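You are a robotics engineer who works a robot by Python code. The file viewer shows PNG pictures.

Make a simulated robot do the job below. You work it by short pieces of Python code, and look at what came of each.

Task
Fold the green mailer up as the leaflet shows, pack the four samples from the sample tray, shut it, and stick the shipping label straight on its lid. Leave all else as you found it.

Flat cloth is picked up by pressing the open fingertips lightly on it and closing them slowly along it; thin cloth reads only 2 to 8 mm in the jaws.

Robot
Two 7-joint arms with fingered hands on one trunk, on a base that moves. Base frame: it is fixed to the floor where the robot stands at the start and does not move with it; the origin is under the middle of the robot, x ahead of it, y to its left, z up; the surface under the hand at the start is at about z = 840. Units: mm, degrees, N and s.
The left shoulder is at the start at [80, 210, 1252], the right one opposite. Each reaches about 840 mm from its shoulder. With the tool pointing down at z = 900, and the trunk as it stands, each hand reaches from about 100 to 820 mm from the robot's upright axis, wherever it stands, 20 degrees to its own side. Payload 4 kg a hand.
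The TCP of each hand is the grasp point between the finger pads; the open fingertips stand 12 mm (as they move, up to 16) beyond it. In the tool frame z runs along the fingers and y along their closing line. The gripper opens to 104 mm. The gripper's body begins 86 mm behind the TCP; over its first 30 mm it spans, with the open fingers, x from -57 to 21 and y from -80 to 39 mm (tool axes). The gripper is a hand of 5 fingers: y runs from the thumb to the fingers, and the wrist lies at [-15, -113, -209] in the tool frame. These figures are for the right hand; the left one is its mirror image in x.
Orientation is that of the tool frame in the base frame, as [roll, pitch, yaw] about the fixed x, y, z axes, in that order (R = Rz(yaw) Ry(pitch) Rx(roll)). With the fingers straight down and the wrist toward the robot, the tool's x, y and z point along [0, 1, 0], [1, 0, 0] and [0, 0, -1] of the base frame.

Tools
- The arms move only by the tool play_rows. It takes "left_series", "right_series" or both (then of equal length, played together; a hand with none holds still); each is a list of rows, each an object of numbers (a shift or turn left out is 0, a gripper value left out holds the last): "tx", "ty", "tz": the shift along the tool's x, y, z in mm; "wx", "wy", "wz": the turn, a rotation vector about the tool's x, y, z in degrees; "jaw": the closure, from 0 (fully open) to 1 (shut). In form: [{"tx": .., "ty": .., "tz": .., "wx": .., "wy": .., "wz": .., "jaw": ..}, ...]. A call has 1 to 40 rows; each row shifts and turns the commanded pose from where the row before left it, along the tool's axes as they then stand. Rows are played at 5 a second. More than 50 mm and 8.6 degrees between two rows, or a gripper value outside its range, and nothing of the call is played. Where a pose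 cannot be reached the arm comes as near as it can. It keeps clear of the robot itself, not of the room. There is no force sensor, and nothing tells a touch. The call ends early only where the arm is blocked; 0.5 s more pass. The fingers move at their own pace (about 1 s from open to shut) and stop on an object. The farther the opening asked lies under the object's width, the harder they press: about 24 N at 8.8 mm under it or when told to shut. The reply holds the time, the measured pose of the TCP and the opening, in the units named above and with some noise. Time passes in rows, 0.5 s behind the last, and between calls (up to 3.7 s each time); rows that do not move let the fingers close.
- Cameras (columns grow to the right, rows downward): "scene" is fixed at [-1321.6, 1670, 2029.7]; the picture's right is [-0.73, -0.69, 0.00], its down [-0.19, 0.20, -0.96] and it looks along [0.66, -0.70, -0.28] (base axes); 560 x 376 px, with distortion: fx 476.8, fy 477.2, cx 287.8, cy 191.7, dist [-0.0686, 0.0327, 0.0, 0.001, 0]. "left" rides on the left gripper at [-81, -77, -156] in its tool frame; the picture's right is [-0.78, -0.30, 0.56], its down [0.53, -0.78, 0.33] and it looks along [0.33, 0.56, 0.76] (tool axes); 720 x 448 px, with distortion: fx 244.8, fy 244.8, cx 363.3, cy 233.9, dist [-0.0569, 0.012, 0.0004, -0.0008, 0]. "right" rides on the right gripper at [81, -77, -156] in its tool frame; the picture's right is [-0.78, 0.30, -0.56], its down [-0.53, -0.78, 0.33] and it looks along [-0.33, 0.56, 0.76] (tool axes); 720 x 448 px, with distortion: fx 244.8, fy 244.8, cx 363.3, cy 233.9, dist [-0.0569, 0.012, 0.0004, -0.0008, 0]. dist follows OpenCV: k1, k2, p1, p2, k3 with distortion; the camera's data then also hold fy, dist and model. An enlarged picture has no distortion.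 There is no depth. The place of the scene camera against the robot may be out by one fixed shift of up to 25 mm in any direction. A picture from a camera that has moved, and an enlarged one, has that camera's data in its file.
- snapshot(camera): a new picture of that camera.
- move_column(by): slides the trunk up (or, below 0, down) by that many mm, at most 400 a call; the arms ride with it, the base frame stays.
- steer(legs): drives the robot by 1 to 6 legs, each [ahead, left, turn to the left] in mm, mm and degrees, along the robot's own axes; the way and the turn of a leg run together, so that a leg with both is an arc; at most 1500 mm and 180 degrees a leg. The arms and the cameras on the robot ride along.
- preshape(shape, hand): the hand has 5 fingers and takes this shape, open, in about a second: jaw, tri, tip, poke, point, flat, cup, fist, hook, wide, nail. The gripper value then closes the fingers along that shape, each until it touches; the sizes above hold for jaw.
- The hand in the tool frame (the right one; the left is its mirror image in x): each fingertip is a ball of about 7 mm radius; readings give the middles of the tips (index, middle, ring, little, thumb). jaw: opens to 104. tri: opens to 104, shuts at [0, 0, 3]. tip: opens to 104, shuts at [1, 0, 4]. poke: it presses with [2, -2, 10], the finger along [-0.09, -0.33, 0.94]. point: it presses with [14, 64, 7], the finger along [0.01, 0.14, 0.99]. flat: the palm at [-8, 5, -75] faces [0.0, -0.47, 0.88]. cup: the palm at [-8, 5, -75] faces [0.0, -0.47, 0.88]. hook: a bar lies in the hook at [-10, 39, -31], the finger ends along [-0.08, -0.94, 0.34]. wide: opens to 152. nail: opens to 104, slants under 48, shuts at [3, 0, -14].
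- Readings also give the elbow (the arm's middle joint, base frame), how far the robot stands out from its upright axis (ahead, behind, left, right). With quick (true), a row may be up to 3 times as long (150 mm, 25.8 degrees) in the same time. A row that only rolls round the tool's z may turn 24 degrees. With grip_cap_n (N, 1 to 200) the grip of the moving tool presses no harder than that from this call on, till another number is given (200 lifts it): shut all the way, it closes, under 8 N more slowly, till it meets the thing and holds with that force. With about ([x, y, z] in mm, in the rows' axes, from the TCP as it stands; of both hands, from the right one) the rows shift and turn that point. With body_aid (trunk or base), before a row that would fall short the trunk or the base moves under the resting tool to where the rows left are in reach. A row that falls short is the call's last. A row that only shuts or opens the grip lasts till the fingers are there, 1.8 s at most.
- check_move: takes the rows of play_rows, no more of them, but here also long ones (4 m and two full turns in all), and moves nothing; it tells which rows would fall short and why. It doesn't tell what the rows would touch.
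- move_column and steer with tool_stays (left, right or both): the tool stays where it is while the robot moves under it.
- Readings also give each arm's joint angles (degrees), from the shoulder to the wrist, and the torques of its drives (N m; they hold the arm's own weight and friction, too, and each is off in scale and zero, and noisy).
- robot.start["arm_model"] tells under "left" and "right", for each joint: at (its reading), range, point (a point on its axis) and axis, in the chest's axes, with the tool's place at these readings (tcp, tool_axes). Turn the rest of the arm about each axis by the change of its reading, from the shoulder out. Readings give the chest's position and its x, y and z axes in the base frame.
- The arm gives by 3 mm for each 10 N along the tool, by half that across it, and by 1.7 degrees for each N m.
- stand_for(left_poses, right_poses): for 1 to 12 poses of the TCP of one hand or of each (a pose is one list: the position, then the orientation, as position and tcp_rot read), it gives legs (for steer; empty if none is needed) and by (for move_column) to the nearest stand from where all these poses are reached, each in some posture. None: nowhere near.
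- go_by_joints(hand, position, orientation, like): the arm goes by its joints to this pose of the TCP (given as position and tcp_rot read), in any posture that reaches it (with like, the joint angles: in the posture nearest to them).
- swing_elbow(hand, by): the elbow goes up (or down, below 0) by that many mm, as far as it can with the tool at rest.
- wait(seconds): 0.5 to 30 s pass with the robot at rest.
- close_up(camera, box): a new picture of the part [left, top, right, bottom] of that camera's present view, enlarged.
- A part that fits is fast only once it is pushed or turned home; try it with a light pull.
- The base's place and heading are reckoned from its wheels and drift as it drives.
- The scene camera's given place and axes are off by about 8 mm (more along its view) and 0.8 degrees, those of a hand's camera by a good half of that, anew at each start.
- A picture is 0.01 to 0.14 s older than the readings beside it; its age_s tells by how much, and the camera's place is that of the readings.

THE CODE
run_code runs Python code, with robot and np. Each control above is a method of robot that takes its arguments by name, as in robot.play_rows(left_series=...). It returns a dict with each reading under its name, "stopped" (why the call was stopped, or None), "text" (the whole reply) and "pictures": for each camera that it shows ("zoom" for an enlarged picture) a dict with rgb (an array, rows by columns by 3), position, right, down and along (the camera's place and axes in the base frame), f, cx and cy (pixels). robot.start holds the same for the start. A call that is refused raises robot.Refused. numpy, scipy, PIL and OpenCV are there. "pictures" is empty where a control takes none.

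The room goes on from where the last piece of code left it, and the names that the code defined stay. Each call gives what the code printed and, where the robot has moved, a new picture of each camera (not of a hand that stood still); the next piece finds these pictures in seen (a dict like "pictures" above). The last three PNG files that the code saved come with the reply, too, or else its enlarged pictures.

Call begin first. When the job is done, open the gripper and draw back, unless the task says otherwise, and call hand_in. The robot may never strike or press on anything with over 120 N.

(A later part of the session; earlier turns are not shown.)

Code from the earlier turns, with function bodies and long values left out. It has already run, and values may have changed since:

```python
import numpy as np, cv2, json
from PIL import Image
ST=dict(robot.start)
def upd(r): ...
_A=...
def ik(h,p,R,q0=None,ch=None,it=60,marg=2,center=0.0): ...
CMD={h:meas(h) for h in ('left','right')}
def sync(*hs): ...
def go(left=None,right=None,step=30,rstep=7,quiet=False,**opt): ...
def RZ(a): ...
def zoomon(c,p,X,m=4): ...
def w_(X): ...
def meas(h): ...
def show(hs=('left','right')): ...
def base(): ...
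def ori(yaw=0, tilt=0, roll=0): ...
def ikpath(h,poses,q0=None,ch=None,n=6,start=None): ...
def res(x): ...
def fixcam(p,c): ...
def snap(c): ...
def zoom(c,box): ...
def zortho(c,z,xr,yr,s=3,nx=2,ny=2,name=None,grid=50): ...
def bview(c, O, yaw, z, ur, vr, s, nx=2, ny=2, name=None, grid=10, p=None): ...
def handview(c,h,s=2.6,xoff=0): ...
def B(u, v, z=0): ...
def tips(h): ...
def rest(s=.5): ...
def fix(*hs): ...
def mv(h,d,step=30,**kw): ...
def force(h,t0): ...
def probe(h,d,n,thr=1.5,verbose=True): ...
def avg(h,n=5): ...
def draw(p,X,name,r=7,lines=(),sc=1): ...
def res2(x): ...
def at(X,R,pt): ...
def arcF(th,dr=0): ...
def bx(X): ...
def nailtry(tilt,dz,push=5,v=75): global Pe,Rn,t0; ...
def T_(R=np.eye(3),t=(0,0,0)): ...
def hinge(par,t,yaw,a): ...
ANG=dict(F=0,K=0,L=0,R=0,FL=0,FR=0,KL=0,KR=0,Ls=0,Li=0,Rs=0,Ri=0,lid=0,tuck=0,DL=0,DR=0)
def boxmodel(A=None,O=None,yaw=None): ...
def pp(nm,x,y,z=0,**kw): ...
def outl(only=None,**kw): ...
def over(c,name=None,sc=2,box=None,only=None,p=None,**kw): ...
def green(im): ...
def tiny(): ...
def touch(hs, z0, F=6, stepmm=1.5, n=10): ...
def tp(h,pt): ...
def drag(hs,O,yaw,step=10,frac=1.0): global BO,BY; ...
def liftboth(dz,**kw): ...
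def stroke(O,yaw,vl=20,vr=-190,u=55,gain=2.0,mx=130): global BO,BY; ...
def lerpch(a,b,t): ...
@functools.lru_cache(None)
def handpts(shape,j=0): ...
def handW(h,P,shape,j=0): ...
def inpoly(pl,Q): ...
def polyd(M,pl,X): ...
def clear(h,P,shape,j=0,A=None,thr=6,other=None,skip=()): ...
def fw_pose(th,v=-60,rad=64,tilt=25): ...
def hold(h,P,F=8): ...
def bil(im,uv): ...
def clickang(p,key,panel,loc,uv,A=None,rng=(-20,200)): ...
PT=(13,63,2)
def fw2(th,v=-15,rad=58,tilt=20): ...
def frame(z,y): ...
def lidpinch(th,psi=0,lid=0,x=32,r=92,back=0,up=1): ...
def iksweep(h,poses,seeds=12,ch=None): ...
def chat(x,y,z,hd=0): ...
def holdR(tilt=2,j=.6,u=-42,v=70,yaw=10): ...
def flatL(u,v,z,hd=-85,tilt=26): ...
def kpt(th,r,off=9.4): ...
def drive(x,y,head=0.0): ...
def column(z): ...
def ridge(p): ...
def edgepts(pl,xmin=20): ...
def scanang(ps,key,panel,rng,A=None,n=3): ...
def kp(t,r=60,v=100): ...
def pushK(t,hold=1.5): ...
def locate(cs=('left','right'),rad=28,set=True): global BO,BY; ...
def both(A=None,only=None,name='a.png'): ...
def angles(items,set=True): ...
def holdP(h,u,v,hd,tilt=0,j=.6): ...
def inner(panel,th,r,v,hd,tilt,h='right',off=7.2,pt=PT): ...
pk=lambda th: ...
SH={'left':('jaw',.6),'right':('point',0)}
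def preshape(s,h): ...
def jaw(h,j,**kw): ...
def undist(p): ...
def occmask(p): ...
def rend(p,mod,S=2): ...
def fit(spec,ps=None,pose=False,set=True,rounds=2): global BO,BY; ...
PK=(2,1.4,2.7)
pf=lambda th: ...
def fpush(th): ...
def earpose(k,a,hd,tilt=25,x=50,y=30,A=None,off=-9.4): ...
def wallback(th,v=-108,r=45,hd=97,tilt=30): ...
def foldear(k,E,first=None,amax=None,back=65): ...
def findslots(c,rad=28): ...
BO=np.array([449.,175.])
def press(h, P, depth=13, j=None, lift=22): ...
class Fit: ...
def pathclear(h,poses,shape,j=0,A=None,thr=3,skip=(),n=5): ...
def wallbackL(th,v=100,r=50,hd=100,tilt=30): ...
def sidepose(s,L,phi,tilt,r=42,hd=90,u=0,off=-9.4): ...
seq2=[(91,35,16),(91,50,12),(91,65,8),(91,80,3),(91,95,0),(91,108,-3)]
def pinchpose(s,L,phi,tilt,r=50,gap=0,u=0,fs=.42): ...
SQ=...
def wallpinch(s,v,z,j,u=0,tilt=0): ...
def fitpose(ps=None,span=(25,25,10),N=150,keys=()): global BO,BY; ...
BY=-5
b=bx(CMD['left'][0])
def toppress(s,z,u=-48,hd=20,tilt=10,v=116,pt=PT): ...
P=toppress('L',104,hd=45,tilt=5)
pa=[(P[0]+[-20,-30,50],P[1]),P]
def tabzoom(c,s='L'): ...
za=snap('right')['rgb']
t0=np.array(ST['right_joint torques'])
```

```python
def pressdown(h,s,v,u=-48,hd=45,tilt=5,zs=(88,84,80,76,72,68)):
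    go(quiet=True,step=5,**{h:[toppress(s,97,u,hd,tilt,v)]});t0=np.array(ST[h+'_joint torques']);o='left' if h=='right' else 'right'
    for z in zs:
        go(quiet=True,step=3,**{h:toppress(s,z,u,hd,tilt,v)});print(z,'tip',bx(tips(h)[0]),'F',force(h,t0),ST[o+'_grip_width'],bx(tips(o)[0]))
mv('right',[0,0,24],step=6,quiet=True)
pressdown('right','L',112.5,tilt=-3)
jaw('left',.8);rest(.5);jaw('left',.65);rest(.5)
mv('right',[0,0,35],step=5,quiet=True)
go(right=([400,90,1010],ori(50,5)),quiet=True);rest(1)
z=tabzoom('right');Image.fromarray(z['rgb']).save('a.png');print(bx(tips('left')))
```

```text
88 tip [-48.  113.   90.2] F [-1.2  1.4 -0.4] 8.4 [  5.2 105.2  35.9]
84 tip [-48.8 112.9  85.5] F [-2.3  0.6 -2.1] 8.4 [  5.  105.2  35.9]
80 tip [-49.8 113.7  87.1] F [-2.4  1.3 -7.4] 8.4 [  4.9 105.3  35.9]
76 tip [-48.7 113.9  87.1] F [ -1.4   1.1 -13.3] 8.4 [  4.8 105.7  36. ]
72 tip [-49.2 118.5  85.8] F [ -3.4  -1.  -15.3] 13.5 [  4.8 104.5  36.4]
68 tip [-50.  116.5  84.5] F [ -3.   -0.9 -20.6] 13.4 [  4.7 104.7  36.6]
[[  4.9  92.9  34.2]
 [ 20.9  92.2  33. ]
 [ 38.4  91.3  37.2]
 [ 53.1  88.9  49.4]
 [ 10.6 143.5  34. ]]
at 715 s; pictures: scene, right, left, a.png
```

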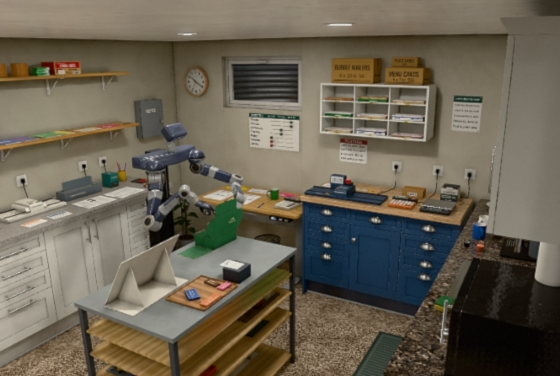

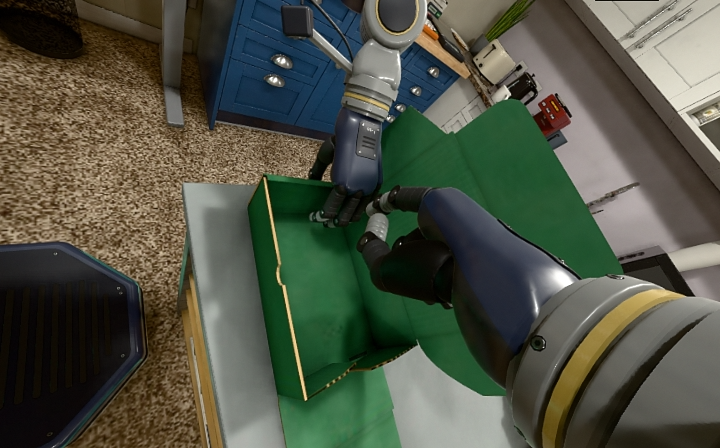

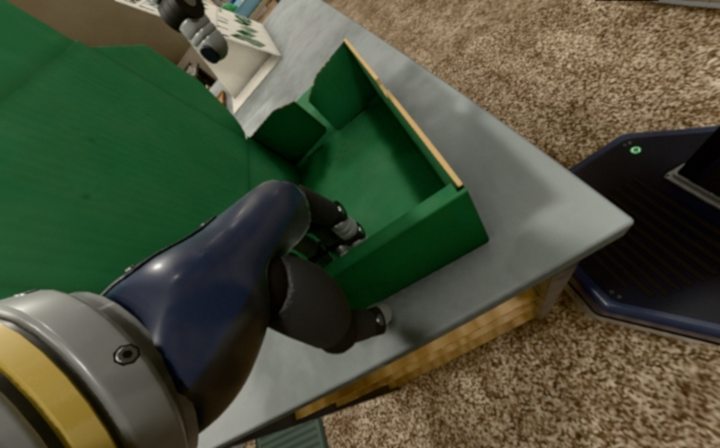

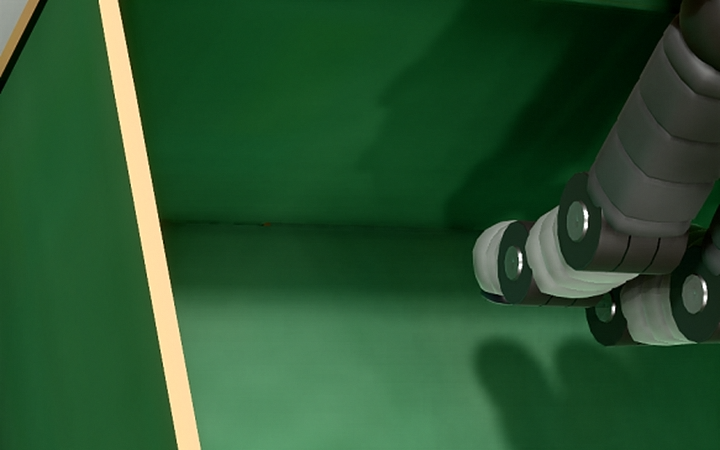

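```python
mv('left',[0,0,75],step=15,quiet=True)
go(left=([420,270,1020],ori(-60,5)),right=([440,110,990],ori(65,5)));rest(2)
ANG.update(L=90,Ls=90,Li=90,FL=90,KL=90)
z=tabzoom('right')
fitpose(span=(6,6,3),N=60,keys=('K','F'));fit({'L':(80,100),'KR':(75,110),'FR':(75,110),'lid':(-8,8)})
Image.fromarray(np.hstack([z['rgb'],draw(z,[],None,lines=outl(('slot11','slot-11')))])).save('a.png');both(name='b.png')
```

```text
left p [ 421.1  269.8 1017.6] rel [ -0.3  -5.1 -59.8] err [ 1.1 -0.2 -2.4] 0.4 w 35.1 q [ 47.  81. -91. 108.  81. -49.   0.]
right p [439.1 109.2 989.9] rel [ 0.  -5.1 64.9] err [-0.9 -0.8 -0.1] 0.1 w 95.8 q [ 45.  42. -56. 101.  65. -86. -32.]
fitpose [446.  116.5] -2.5 {'K': 87.8, 'F': 91.4} 2225
fit {'L': (91.0, 16.2), 'KR': (89.0, 20.3), 'FR': (98.0, 7.3), 'lid': (-3.0, 92.6)} [446.  116.5] -2.5
at 721 s; pictures: scene, right, left, a.png, b.png
```

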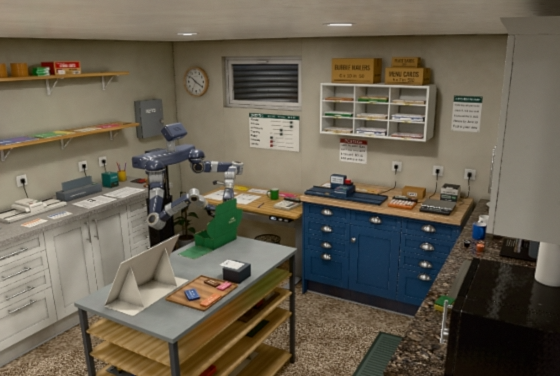

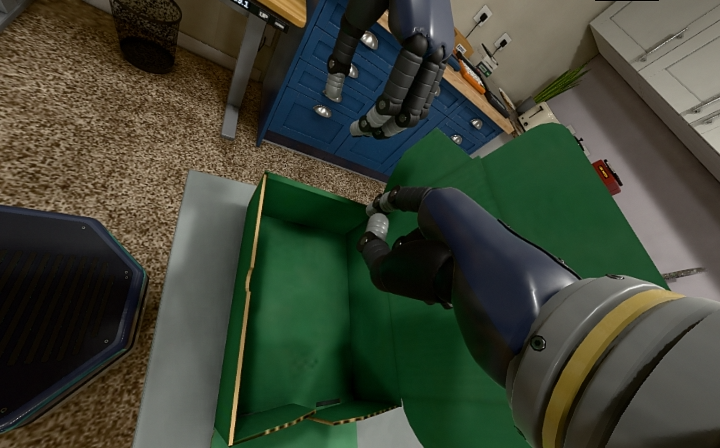

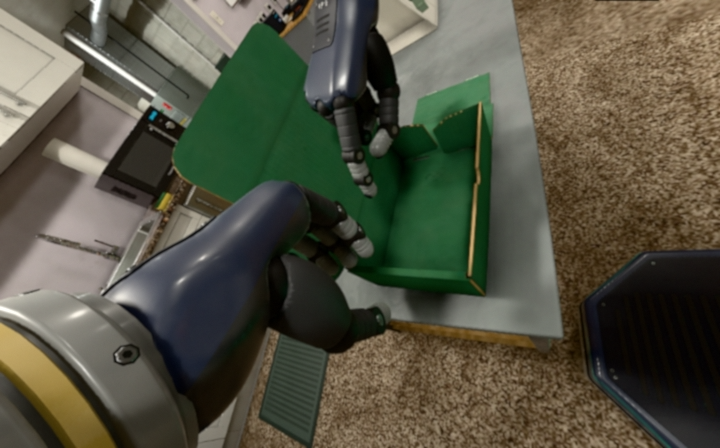

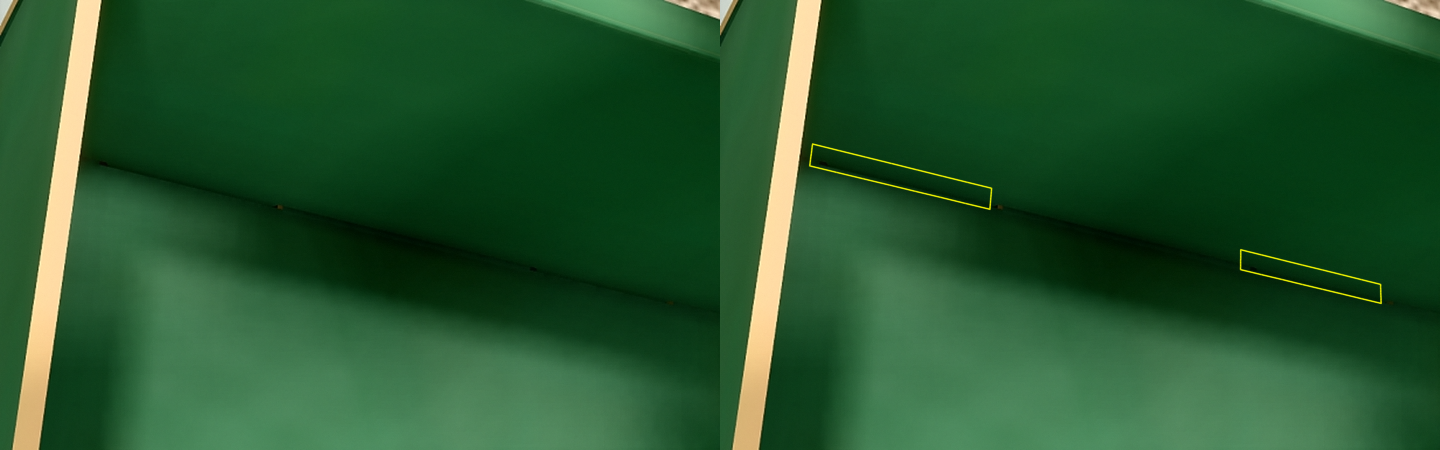

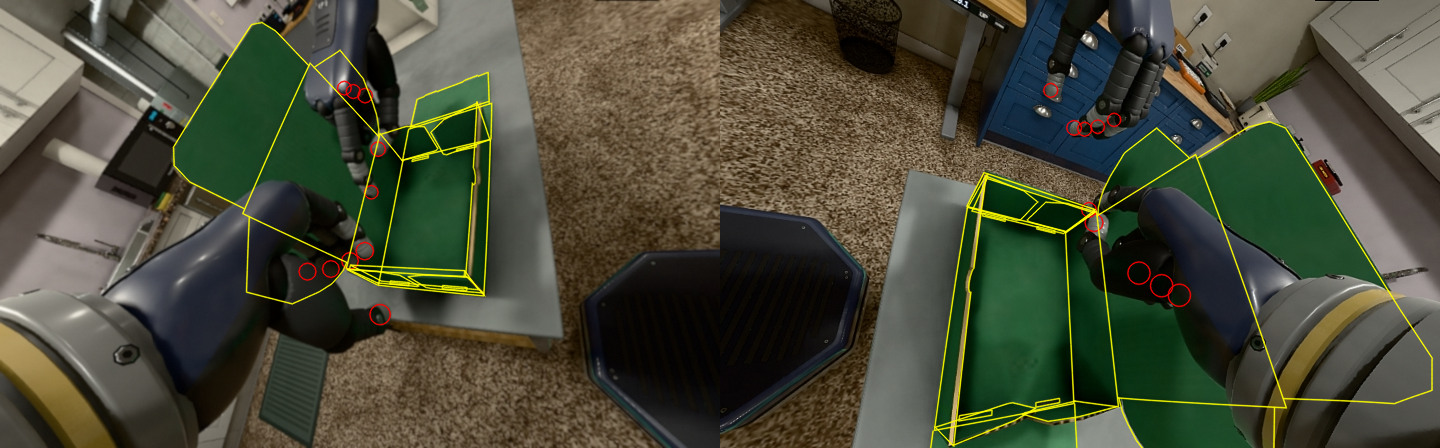

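```python
go(left=([390,270,1040],ori(-45,10)),right=([400,-40,1020],ori(55,15)),quiet=True)
r=upd(robot.steer(legs=[[35,-150,0]],tool_stays='both'));print(r['stopped'],base());sync();show()
def backpt(u,v,z,hd=97): return at(B(u,v,z),ori(BY+hd,26),PT)
pa=[backpt(20,-215,90,75),backpt(70,-200,40,88),backpt(105,-175,32,94),backpt(100,-105,28,94)]
print(ikpath('right',pa));pathclear('right',pa,'point')
```

```text
None (array([ 6.2, 70.7]), 0.09999999999999432)
left p [ 390.6  273.6 1037.1] rel [ -0.4 -10.  -45. ] err [0. 0. 0.] 0.0 w 35.1 q [ 90.  84. -93. 126.  93. -45. -14.]
right p [ 401.2  -36.4 1019.4] rel [  0.  -14.9  55. ] err [0. 0. 0.] 0.0 w 95.8 q [ 62.  24. -59. 125.  58. -89. -27.]
[(array([ 69.,  30., -53.,  80.,  87., -93., -82.]), 0.0), (array([  46.,   45.,  -51.,   46.,   96.,  -91., -102.]), 0.0), (array([  29.,   56.,  -49.,   21.,  101.,  -93., -113.]), 0.0), (array([  26.,   50.,  -49.,   32.,  101.,  -85., -105.]), 0.2)]
path right clear
at 726 s; pictures: scene, right, left
```

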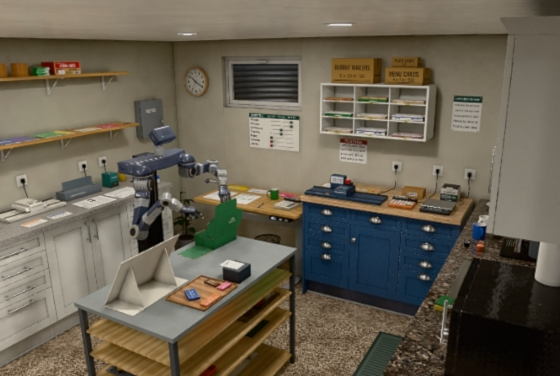

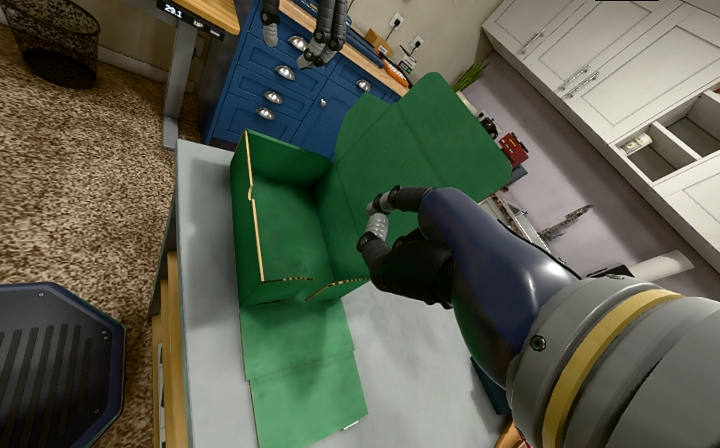

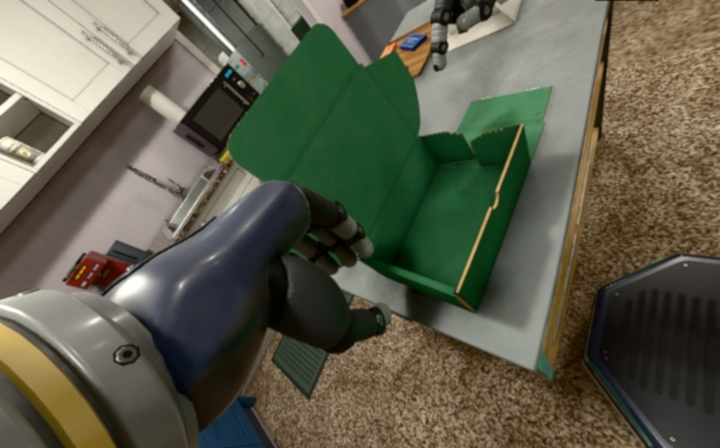

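```python
r=go(right=pa,step=22,quiet=True)
go(right=backpt(86,-105,28,94),step=5,quiet=True)
piv=B(0,115)[:2];P=CMD['right'];W_=[]
for a in(5,10,15,21):
    dR=RZ(-a);W_.append((np.r_[piv,0]+dR@(P[0]-np.r_[piv,0]),dR@P[1]))
go(right=W_,step=6)
BO=(np.r_[piv,0]+dR@(np.r_[BO,0]-np.r_[piv,0]))[:2];BY-=21
fitpose(span=(20,20,8),keys=('K',));both();print(B(-71,-282),B(0,-282),B(-77,-121),B(77,121))
```

```text
right p [434.4 -63.1 843.1] rel [  0.  -25.9  70.6] err [-0.8  0.1  0.4] 0.1 w 0.1 q [ 68.  11. -55.  85.  72. -85. -86.]
fitpose [402.7 134.3] -21.4 {'K': 87.2} 3388
[ 233.8 -102.5  840.5] [ 299.9 -128.3  840.5] [286.9  49.6 840.5] [518.5 218.9 840.5]
at 736 s; pictures: scene, right, a.png
```

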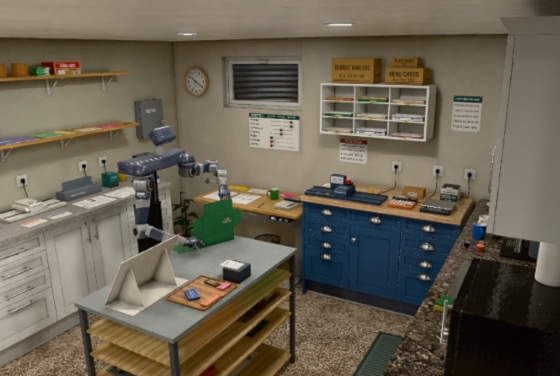

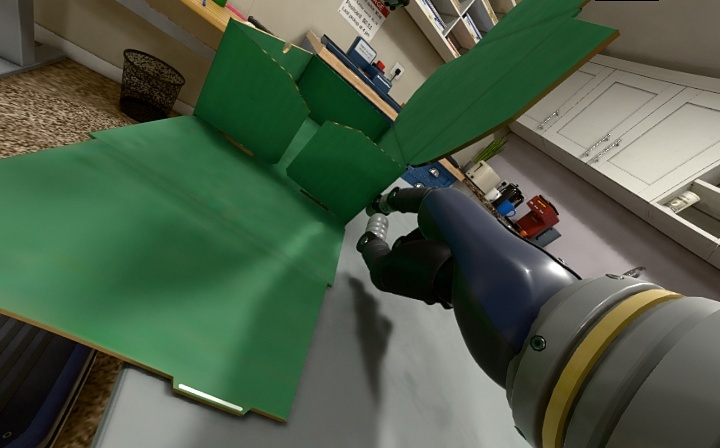

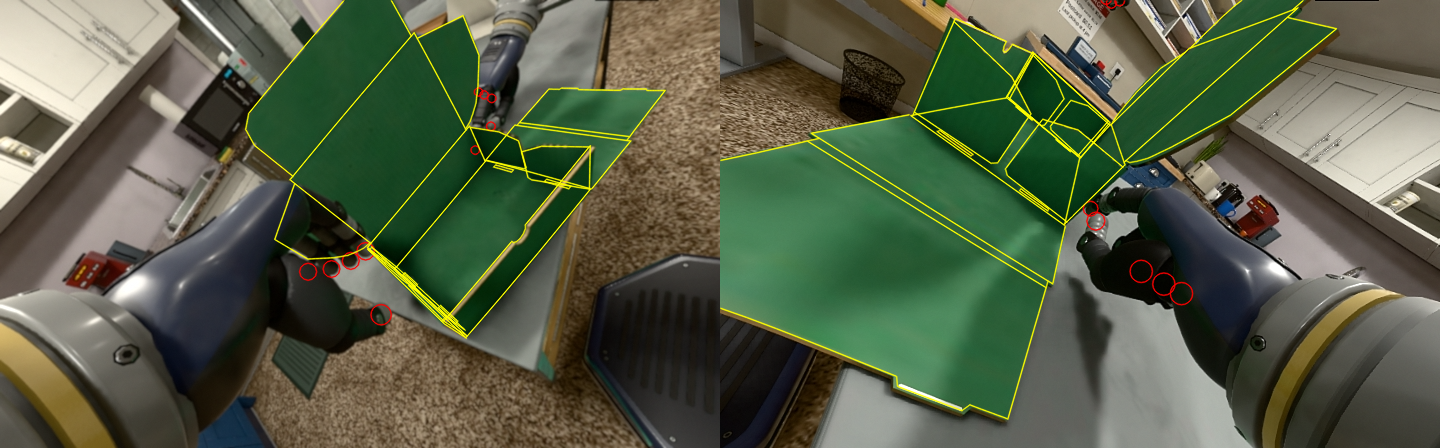

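```python
pa=[backpt(105,-110,32,94),backpt(105,-185,36,92),backpt(40,-230,100,85),backpt(-20,-260,130,85)]
pathclear('right',pa,'point');go(right=pa,step=25,quiet=True);preshape('flat','right')
jaw('left',.55);HL=holdP('left',-8,42,-62)
pa=[(HL[0]+[0,0,110],HL[1]),(HL[0]+[0,0,14],HL[1])];print(ikpath('left',pa));pathclear('left',pa,'jaw',.55)
seqR=[((-7,0,30),-52),((0,0,30),-52),((12,3,30),-50),((28,8,30),-35),((45,12,28),-20),((60,15,26),-8),((75,18,24),0),((88,22,20),0)]
PR=[sidepose('R',*q,u=u,r=44) for q,u in seqR]
for (q,u),(P,A) in zip(seqR,PR): print(q,clear('right',P,'flat',A={**A,'R':max(0,A['R'])},thr=7))
out=RZ(BY)@np.array([0,-1,0]);P0_=PR[0][0]
pb=[(P0_[0]+out*60+[0,0,90],P0_[1]),(P0_[0]+out*60,P0_[1]),P0_];pathclear('right',pb,'flat',thr=5)
for o in ikpath('right',pb+[p for p,_ in PR[2::2]]): print(o)
```

```text
path right clear
[(array([ 55.,  79., -97., 105., 101., -56., -41.]), 0.0), (array([  55.,   69., -108.,   97.,   94.,  -48.,  -49.]), 0.0)]
path left clear
(-7, 0, 30) 
(0, 0, 30) Ri:middle2:-7
(12, 3, 30) Ri:middle3:-0
(28, 8, 30) Ri:middle3:-1
(45, 12, 28) Ri:middle3:-1
(60, 15, 26) Ri:middle3:-1
(75, 18, 24) Ri:middle3:-1
(88, 22, 20) Ri:middle3:-1
path right clear
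(array([ 107.,   80., -147.,   90.,  161.,  -62., -140.]), 17.1)
(array([ 107.,   63., -147.,   70.,  155.,  -67., -145.]), 13.6)
(array([ 107.,   60., -147.,   78.,  150.,  -56., -139.]), 13.2)
(array([ 107.,   68., -147.,   89.,  153.,  -53., -137.]), 12.8)
(array([ 104.,   78., -143.,  107.,  157.,  -41., -129.]), 0.0)
(array([  90.,   84., -137.,  117.,  159.,  -24., -117.]), 0.0)
at 742 s; pictures: scene, right, left
```

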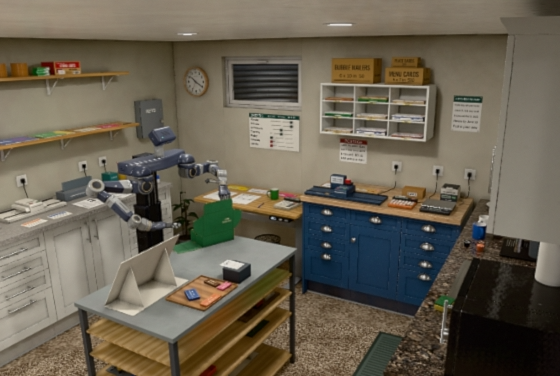

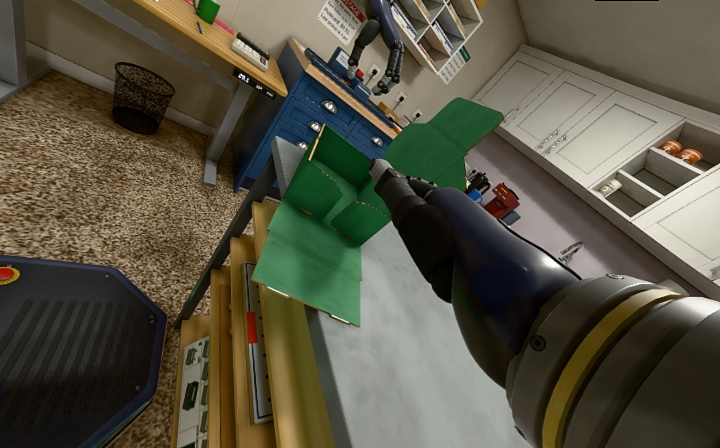

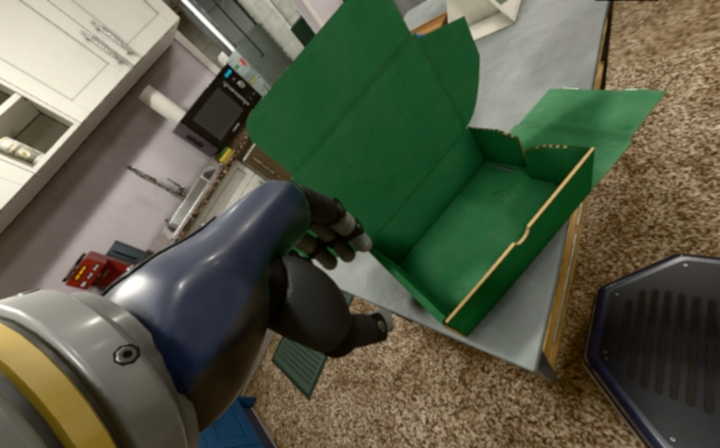

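```python
def evalstand(st,h,poses):
    ch=chat(*st);q=np.array(ST[h+'_joint angles'],float);q,e=ik(h,*CMD[h],q,ch);o=ikpath(h,poses,q,ch,n=4)
    Q=np.array([a for a,b in o]);a=_A[h]['rng'];return max(b for a_,b in o),np.minimum(Q-a[:,0],a[:,1]-Q).min(0)
for st in((-70,100,1250,0),(-70,170,1250,-15),(-50,200,1250,-20),(-100,150,1250,-10)):
    print(st,evalstand(st,'right',pb+[p for p,_ in PR[2::2]]),evalstand(st,'left',pa))
```

```text
(-70, 100, 1250, 0) (0.0, array([ 3., 43.,  9., 44.,  8., 47., 33.])) (0.0, array([ 66.,  45.,  47.,  61.,  59.,  57., 118.]))
(-70, 170, 1250, -15) (0.0, array([28., 44., 20., 41.,  6., 36., 34.])) (0.0, array([ 52.,  42.,  39.,  49.,  65.,  66., 133.]))
(-50, 200, 1250, -20) (0.0, array([35., 44., 21., 32.,  6., 29., 33.])) (0.0, array([ 48.,  40.,  34.,  42.,  69.,  71., 144.]))
(-100, 150, 1250, -10) (0.0, array([24., 45., 20., 44.,  6., 39., 36.])) (0.0, array([ 60.,  44.,  45.,  60.,  61.,  61., 123.]))
at 742 s; pictures: none, as the robot has not moved
```

```python
r=upd(robot.steer(legs=[[-80,90,0],[0,0,-13]],tool_stays='both'));print(r['stopped'],base());sync()
fitpose(span=(6,6,3),N=60)
HL=holdP('left',-8,42,-62)
go(left=[(HL[0]+[0,0,110],HL[1]),(HL[0]+[0,0,14],HL[1])],quiet=True);press('left',HL,14)
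PR=[sidepose('R',*q,u=u,r=44) for q,u in seqR];P0_=PR[0][0]
pb=[(P0_[0]+out*60+[0,0,90],P0_[1]),(P0_[0]+out*60,P0_[1])]
r=go(right=pb,step=25)
if not r['bad']:
    fix('right');r=go(right=[P0_],step=10)
if not r['bad']:
    r=go(right=[p for p,_ in PR[1:]],step=9);rest(.5)
    ANG.update(R=88,Rs=10,Ri=10);fit({'R':(60,100),'Rs':(-10,50),'Ri':(-10,50),'F':(80,100),'K':(78,96)},rounds=3)
both()
```

```text
None (array([ 6.2, 70.8]), 0.09999999999999432)
fitpose [402.4 133.7] -21.6 {} 1838
left hold lag 12.6 tips z [ 9.4 10.3 14.4 26.   9.9]
!! STOP None | 
right p [ 272.4 -161.9  935.3] rel [ -0.1 -26.3  64.4] err [ 71.8  44.1 186.9] 5.5 w 0.1 q [ 107.   91. -136.  114.  163.  -42. -124.]
at 750 s; pictures: scene, right, left, a.png
```

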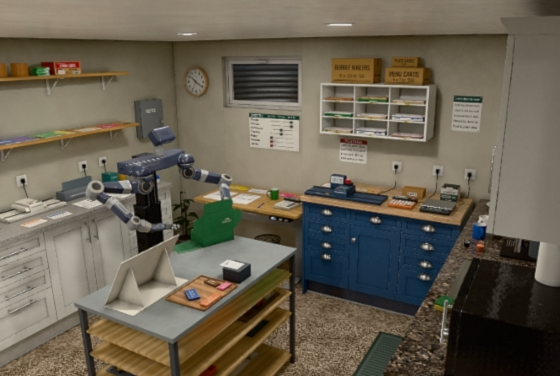

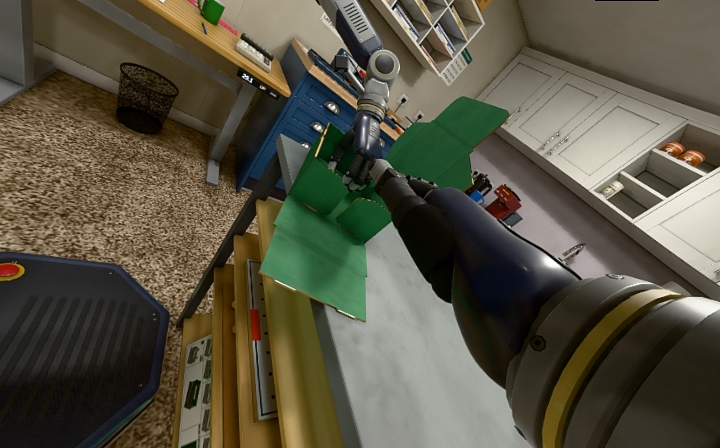

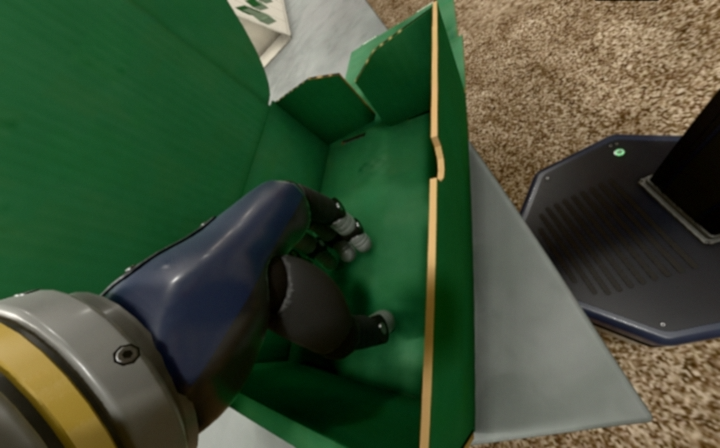

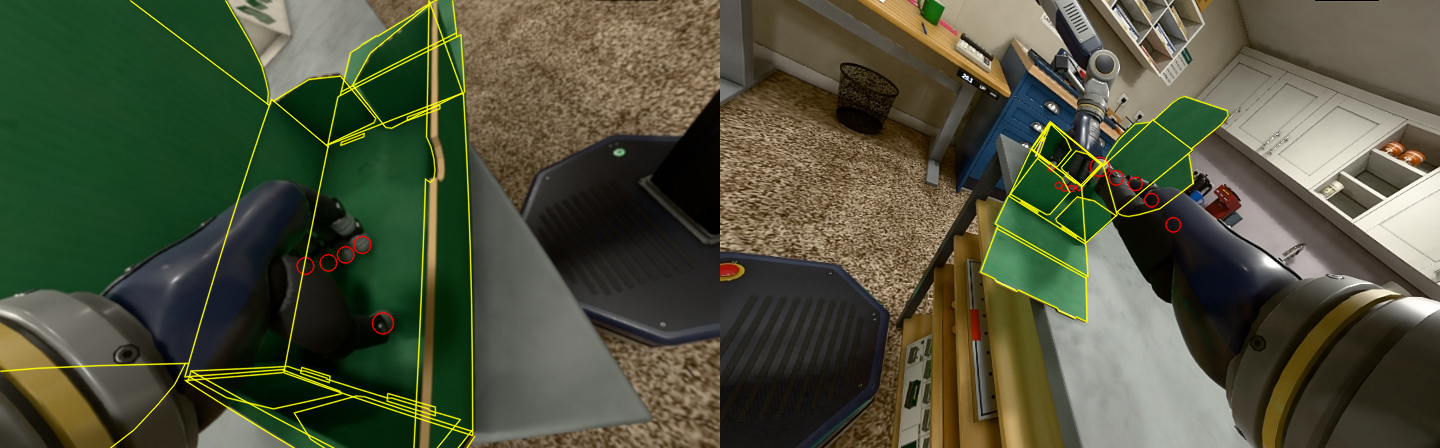

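```python
r=upd(robot.swing_elbow(hand='right',by=-150));print(ST['right_joint angles'],w_(ST['right_elbow']));sync('right')
mv('left',[0,0,24],step=8,quiet=True)
r=upd(robot.steer(legs=[[-80,90,0],[0,0,-13]],tool_stays='left'));print(r['stopped'],base(),[l for l in r['text'].split('\n') if ':' not in l or 'short' in l]);sync();show()
fitpose(span=(6,6,3),N=60)
print(ikpath('right',pb+[P0_]));pathclear('right',pb,'flat')
```

```text
[106.8, 91.1, -136.3, 114.1, 162.9, -42.3, -123.8] [ -11.7 -425.8 1264.7]
None (array([-77.8, 156.2]), -12.400000000000006) []
left p [412.1 178.6 865.2] rel [ -0.1   0.  -83.4] err [0. 0. 0.] 0.0 w 45.1 q [  53.   68. -104.   88.   93.  -46.  -43.]
right p [ 136.8 -129.1  934.6] rel [  0.  -26.1  51.7] err [0. 0. 0.] 0.0 w 0.1 q [ 107.   91. -136.  114.  163.  -42. -124.]
fitpose [402.3 132.3] -21.7 {} 2575
[(array([  81.,   73., -131.,   69.,  163.,  -71., -131.]), 0.0), (array([  75.,   60., -132.,   49.,  161.,  -75., -139.]), 0.0), (array([  74.,   59., -132.,   58.,  161.,  -65., -136.]), 0.1)]
path right clear
at 757 s; pictures: scene, right, left
```

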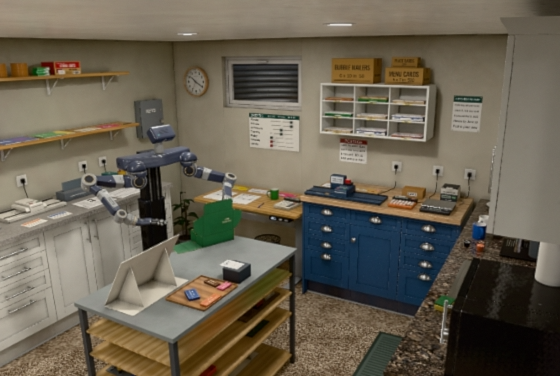

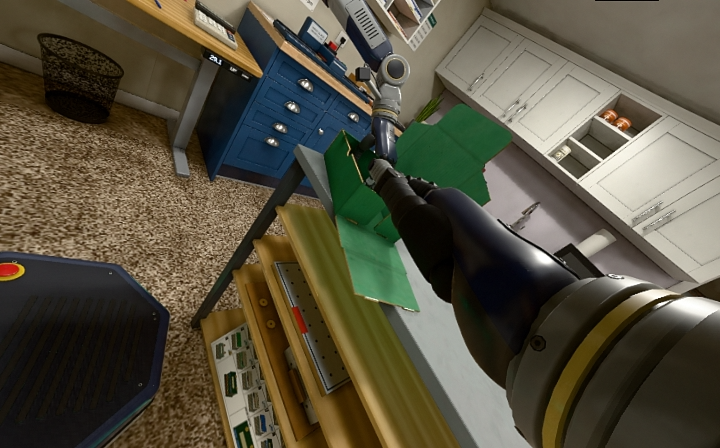

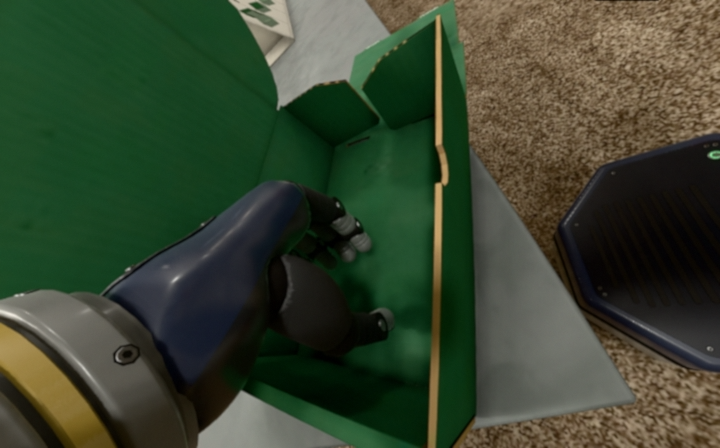

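```python
HL=holdP('left',-8,42,-62)
PR=[sidepose('R',*q,u=u,r=44) for q,u in seqR];P0_=PR[0][0]
pb=[(P0_[0]+out*60+[0,0,90],P0_[1]),(P0_[0]+out*60,P0_[1])]
r=go(right=pb[0],step=25)
r=upd(robot.swing_elbow(hand='right',by=-110));print(ST['right_joint angles'],w_(ST['right_elbow']))
press('left',HL,14)
r=go(right=pb[1],step=25)
if not r['bad']:
    fix('right');r=go(right=[P0_],step=10)
if not r['bad']:
    r=go(right=[p for p,_ in PR[1:]],step=9);rest(.5)
    ANG.update(R=88,Rs=10,Ri=10);fit({'R':(60,100),'Rs':(-10,50),'Ri':(-10,50),'F':(80,100),'K':(78,96)},rounds=3)
both()
```

```text
right p [ 197.3 -207.7  837.1] rel [  0.  -30.   68.2] err [-2.4 -0.7 -1.3] 0.1 w 0.1 q [  89.   63. -117.   69.  142.  -76. -120.]
[94.6, 39.7, -84.5, 68.9, 105.4, -96.6, -107.0] [-112.9 -242.  1015.8]
left hold lag 13.2 tips z [ 9.7 10.1 15.2 26.8 11.5]
right p [ 197.5 -208.9  748.2] rel [ -0.1 -30.   68.2] err [-2.3 -1.9 -0.2] 0.2 w 0.1 q [  84.   36.  -82.   48.  103.  -94. -123.]
right p [ 222.  -149.6  747.6] rel [ -0.1 -30.   68.2] err [ 0.4  1.5 -0.8] 0.2 w 0.1 q [  86.   30.  -85.   58.  100.  -88. -117.]
right p [314.1 -58.5 919.7] rel [  0.3 -20.1  68.3] err [-0.5 -0.4  1.2] 0.3 w 0.1 q [ 69.  42. -81.  93.  94. -73. -68.]
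fit {'R': (89.0, 3.7), 'Rs': (10.0, 3.5), 'Ri': (9.0, 3.3), 'F': (92.0, 56.9), 'K': (87.0, 130.4)} [402.3 132.3] -21.7
at 776 s; pictures: scene, right, left, a.png
```

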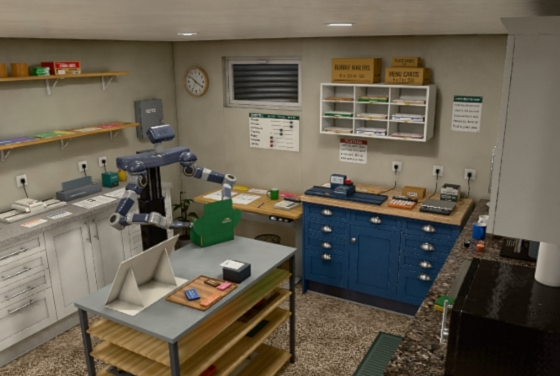

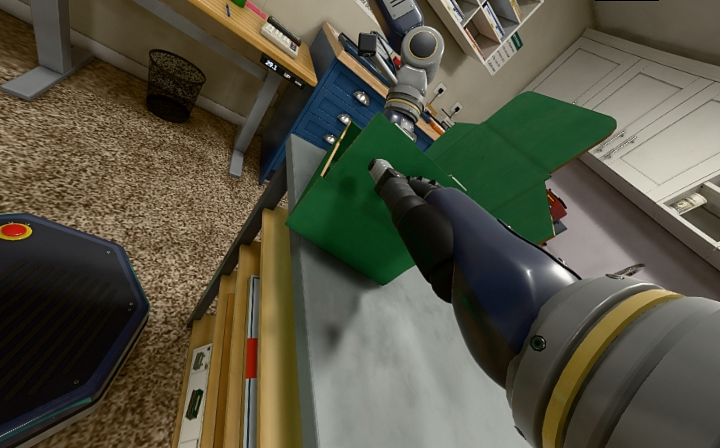

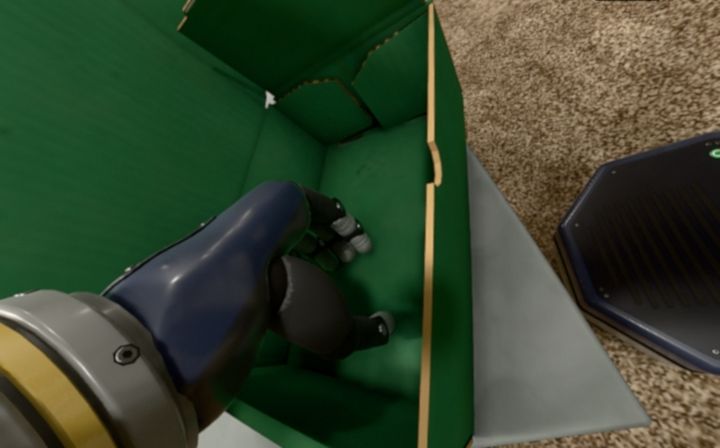

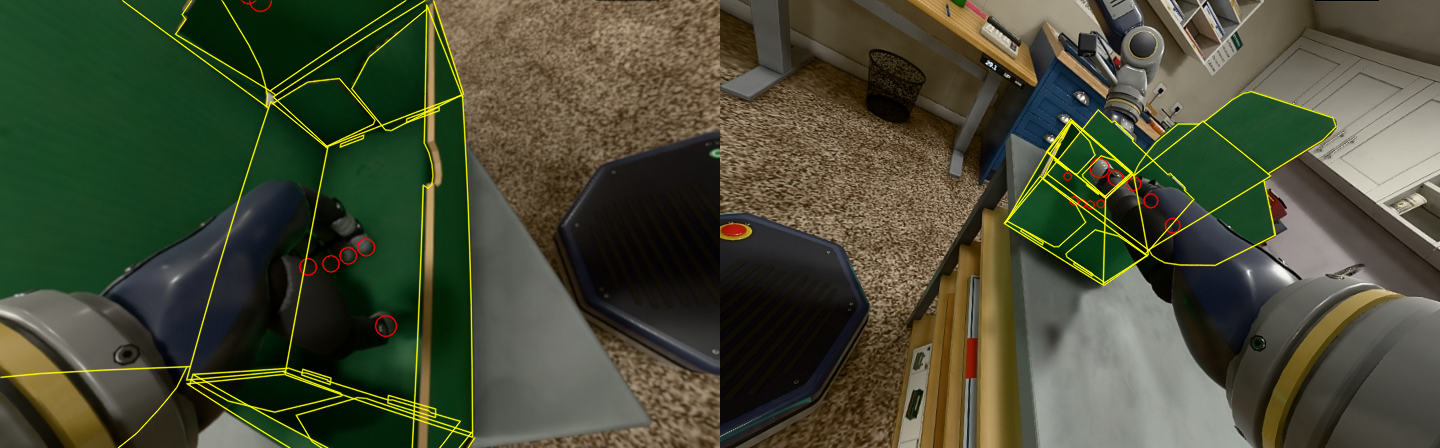

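```python
r=go(right=[sidepose('R',*q,u=3,r=48)[0] for q in seq2],step=7);rest(.5)
ANG.update(R=91,Rs=50,Ri=50,FR=92);fit({'Ri':(20,90),'Rs':(20,90),'R':(75,100),'F':(80,100),'K':(76,96)},rounds=3);both()
```

```text
right p [329.7 -24.3 907.3] rel [-0.1  2.3 68.6] err [-1.3  0.6  2.1] 0.8 w 0.1 q [ 49.  54. -84.  95.  77. -71. -41.]
fit {'Ri': (50.0, 22.8), 'Rs': (50.0, 18.7), 'R': (91.0, 21.4), 'F': (92.0, 48.7), 'K': (88.0, 110.7)} [402.3 132.3] -21.7
at 779 s; pictures: scene, right, a.png
```

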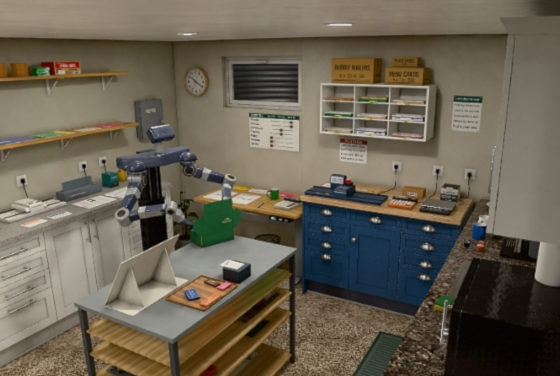

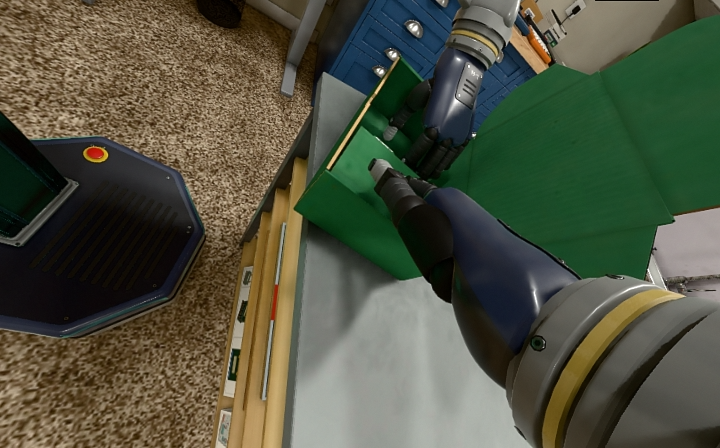

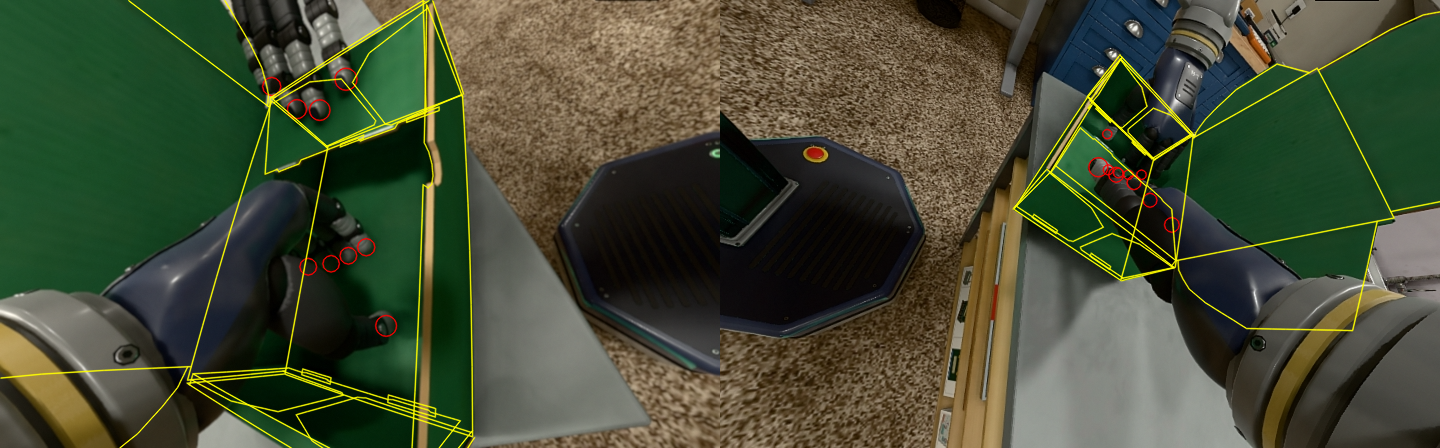

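```python
r=go(right=[sidepose('R',*q,u=3,r=48)[0] for q in[(91,80,3),(88,55,8),(75,35,12),(55,25,15),(40,15,15)]],step=9,quiet=True)
go(right=(CMD['right'][0]+RZ(BY)@np.array([0,-15,50]),ori(BY+90,10)),quiet=True);preshape('jaw','right');jaw('right',.45);rest()
ANG.update(R=66,Rs=25,Ri=30);fit({'R':(45,95),'Ri':(5,60)},rounds=3)
PS=[pinchpose('R',*q,u=6)[0] for q in SQ];P=PS[0]
P0_=at(P[0]+P[1]@np.array((-5,27.8,3.5)),P[1],(-5,35.6,3.5))
pa=[(P0_[0]+RZ(BY)@np.array([0,-25,20]),P0_[1])];print(ikpath('right',pa+[p[:2] for p in PS[2::3]]))
if not pathclear('right',pa,'jaw',.45):
    r=go(right=pa,step=20);fix('right')
    r=go(right=[P0_]+PS[2:8],step=6);SH['right']=('jaw',round(PS[7][2],2));rest(.7)
    print(bx(tips('right')))
    ANG.update(R=91,Rs=70,Ri=80)
both()
```

```text
fit {'R': (67.0, 8.7), 'Ri': (33.0, 11.3)} [402.3 132.3] -21.7
[(array([ 66.,  41., -75.,  92., 105., -73., -71.]), 0.0), (array([ 54.,  38., -77.,  88.,  99., -61., -70.]), 0.0), (array([ 48.,  43., -81.,  87.,  89., -58., -60.]), 0.0), (array([ 40.,  51., -85.,  87.,  77., -60., -43.]), 0.0)]
path right clear
right p [331.7 -45.6 972.2] rel [  0.1 -32.   68.6] err [-0.6  0.7  1.7] 0.4 w 57.8 q [ 66.  42. -75.  91. 105. -74. -71.]
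right p [366.2  33.3 882.5] rel [-0.1 -8.1 67.8] err [ 2.  -0.7  0.1] 0.5 w 36.9 q [ 43.  49. -84.  87.  80. -59. -47.]
[[  -2.6  -80.5   41.4]
 [  14.   -80.5   42.4]
 [  32.   -80.    44.9]
 [  45.2  -85.    57.7]
 [   3.  -128.4   35.1]]
at 798 s; pictures: scene, right, a.png
```

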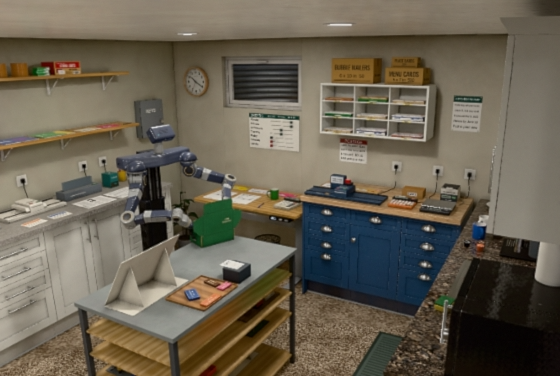

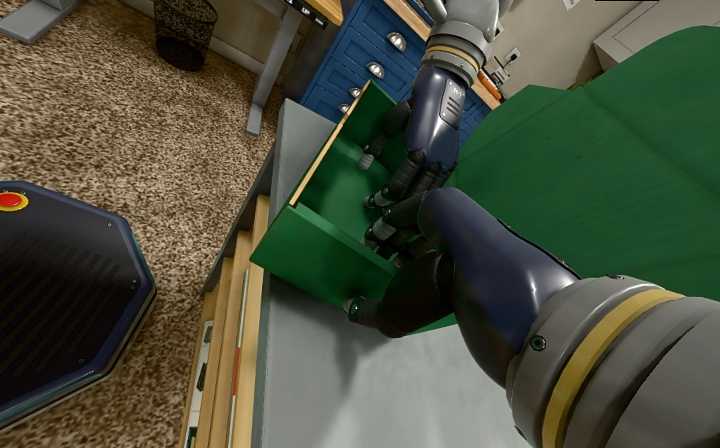

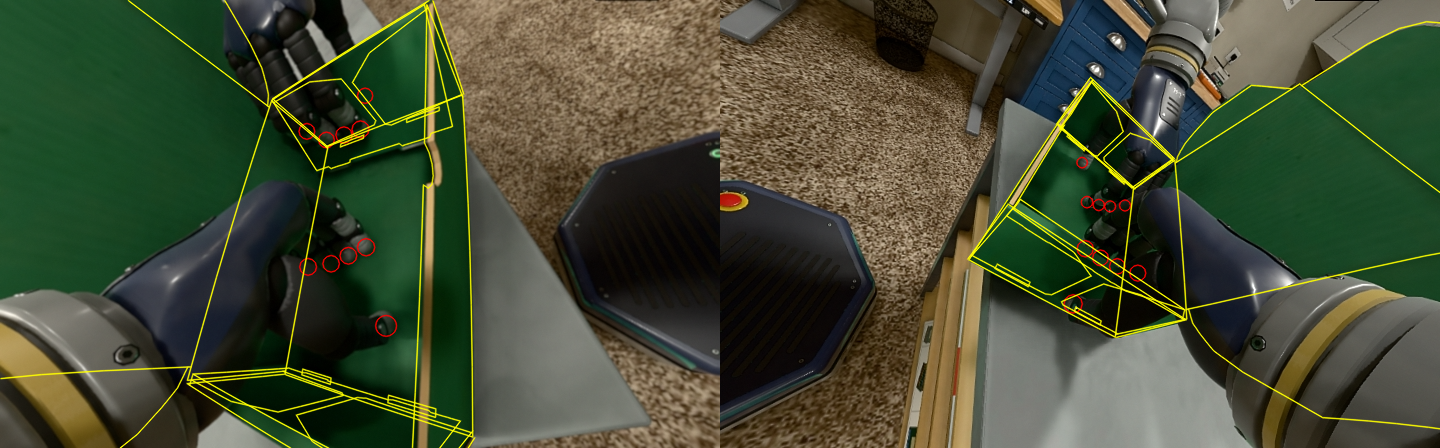

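```python
go(right=[wallpinch('R',108,40,.7,u=8,tilt=3),wallpinch('R',113,40,.77,u=8),wallpinch('R',117,40,.85,u=8)],step=3.5);rest(.7);SH['right']=('jaw',.85)
print(ST['right_grip_width'],bx(tips('right'))[[0,1,4]])
za=tabzoom('left','R')
jaw('right',.885);rest(.5);print(ST['right_grip_width'],bx(tips('right'))[[0,1,4]])
Image.fromarray(np.hstack([za['rgb'],draw(tabzoom('left','R'),[],None,lines=outl(('slot1-1','slot-1-1')))])).save('a.png')
```

```text
right p [368.   23.9 878.7] rel [ 0.1 -0.7 68.3] err [ 1.6  3.3 -1.8] 0.7 w 21.0 q [ 38.  53. -84.  86.  77. -62. -41.]
21.4 [[   2.   -94.4   34.5]
 [  19.3  -94.2   35.9]
 [   7.3 -126.7   36.6]]
20.5 [[   2.4  -94.3   36.2]
 [  18.6  -94.5   37.3]
 [   6.5 -125.4   37.2]]
at 802 s; pictures: scene, right, a.png
```

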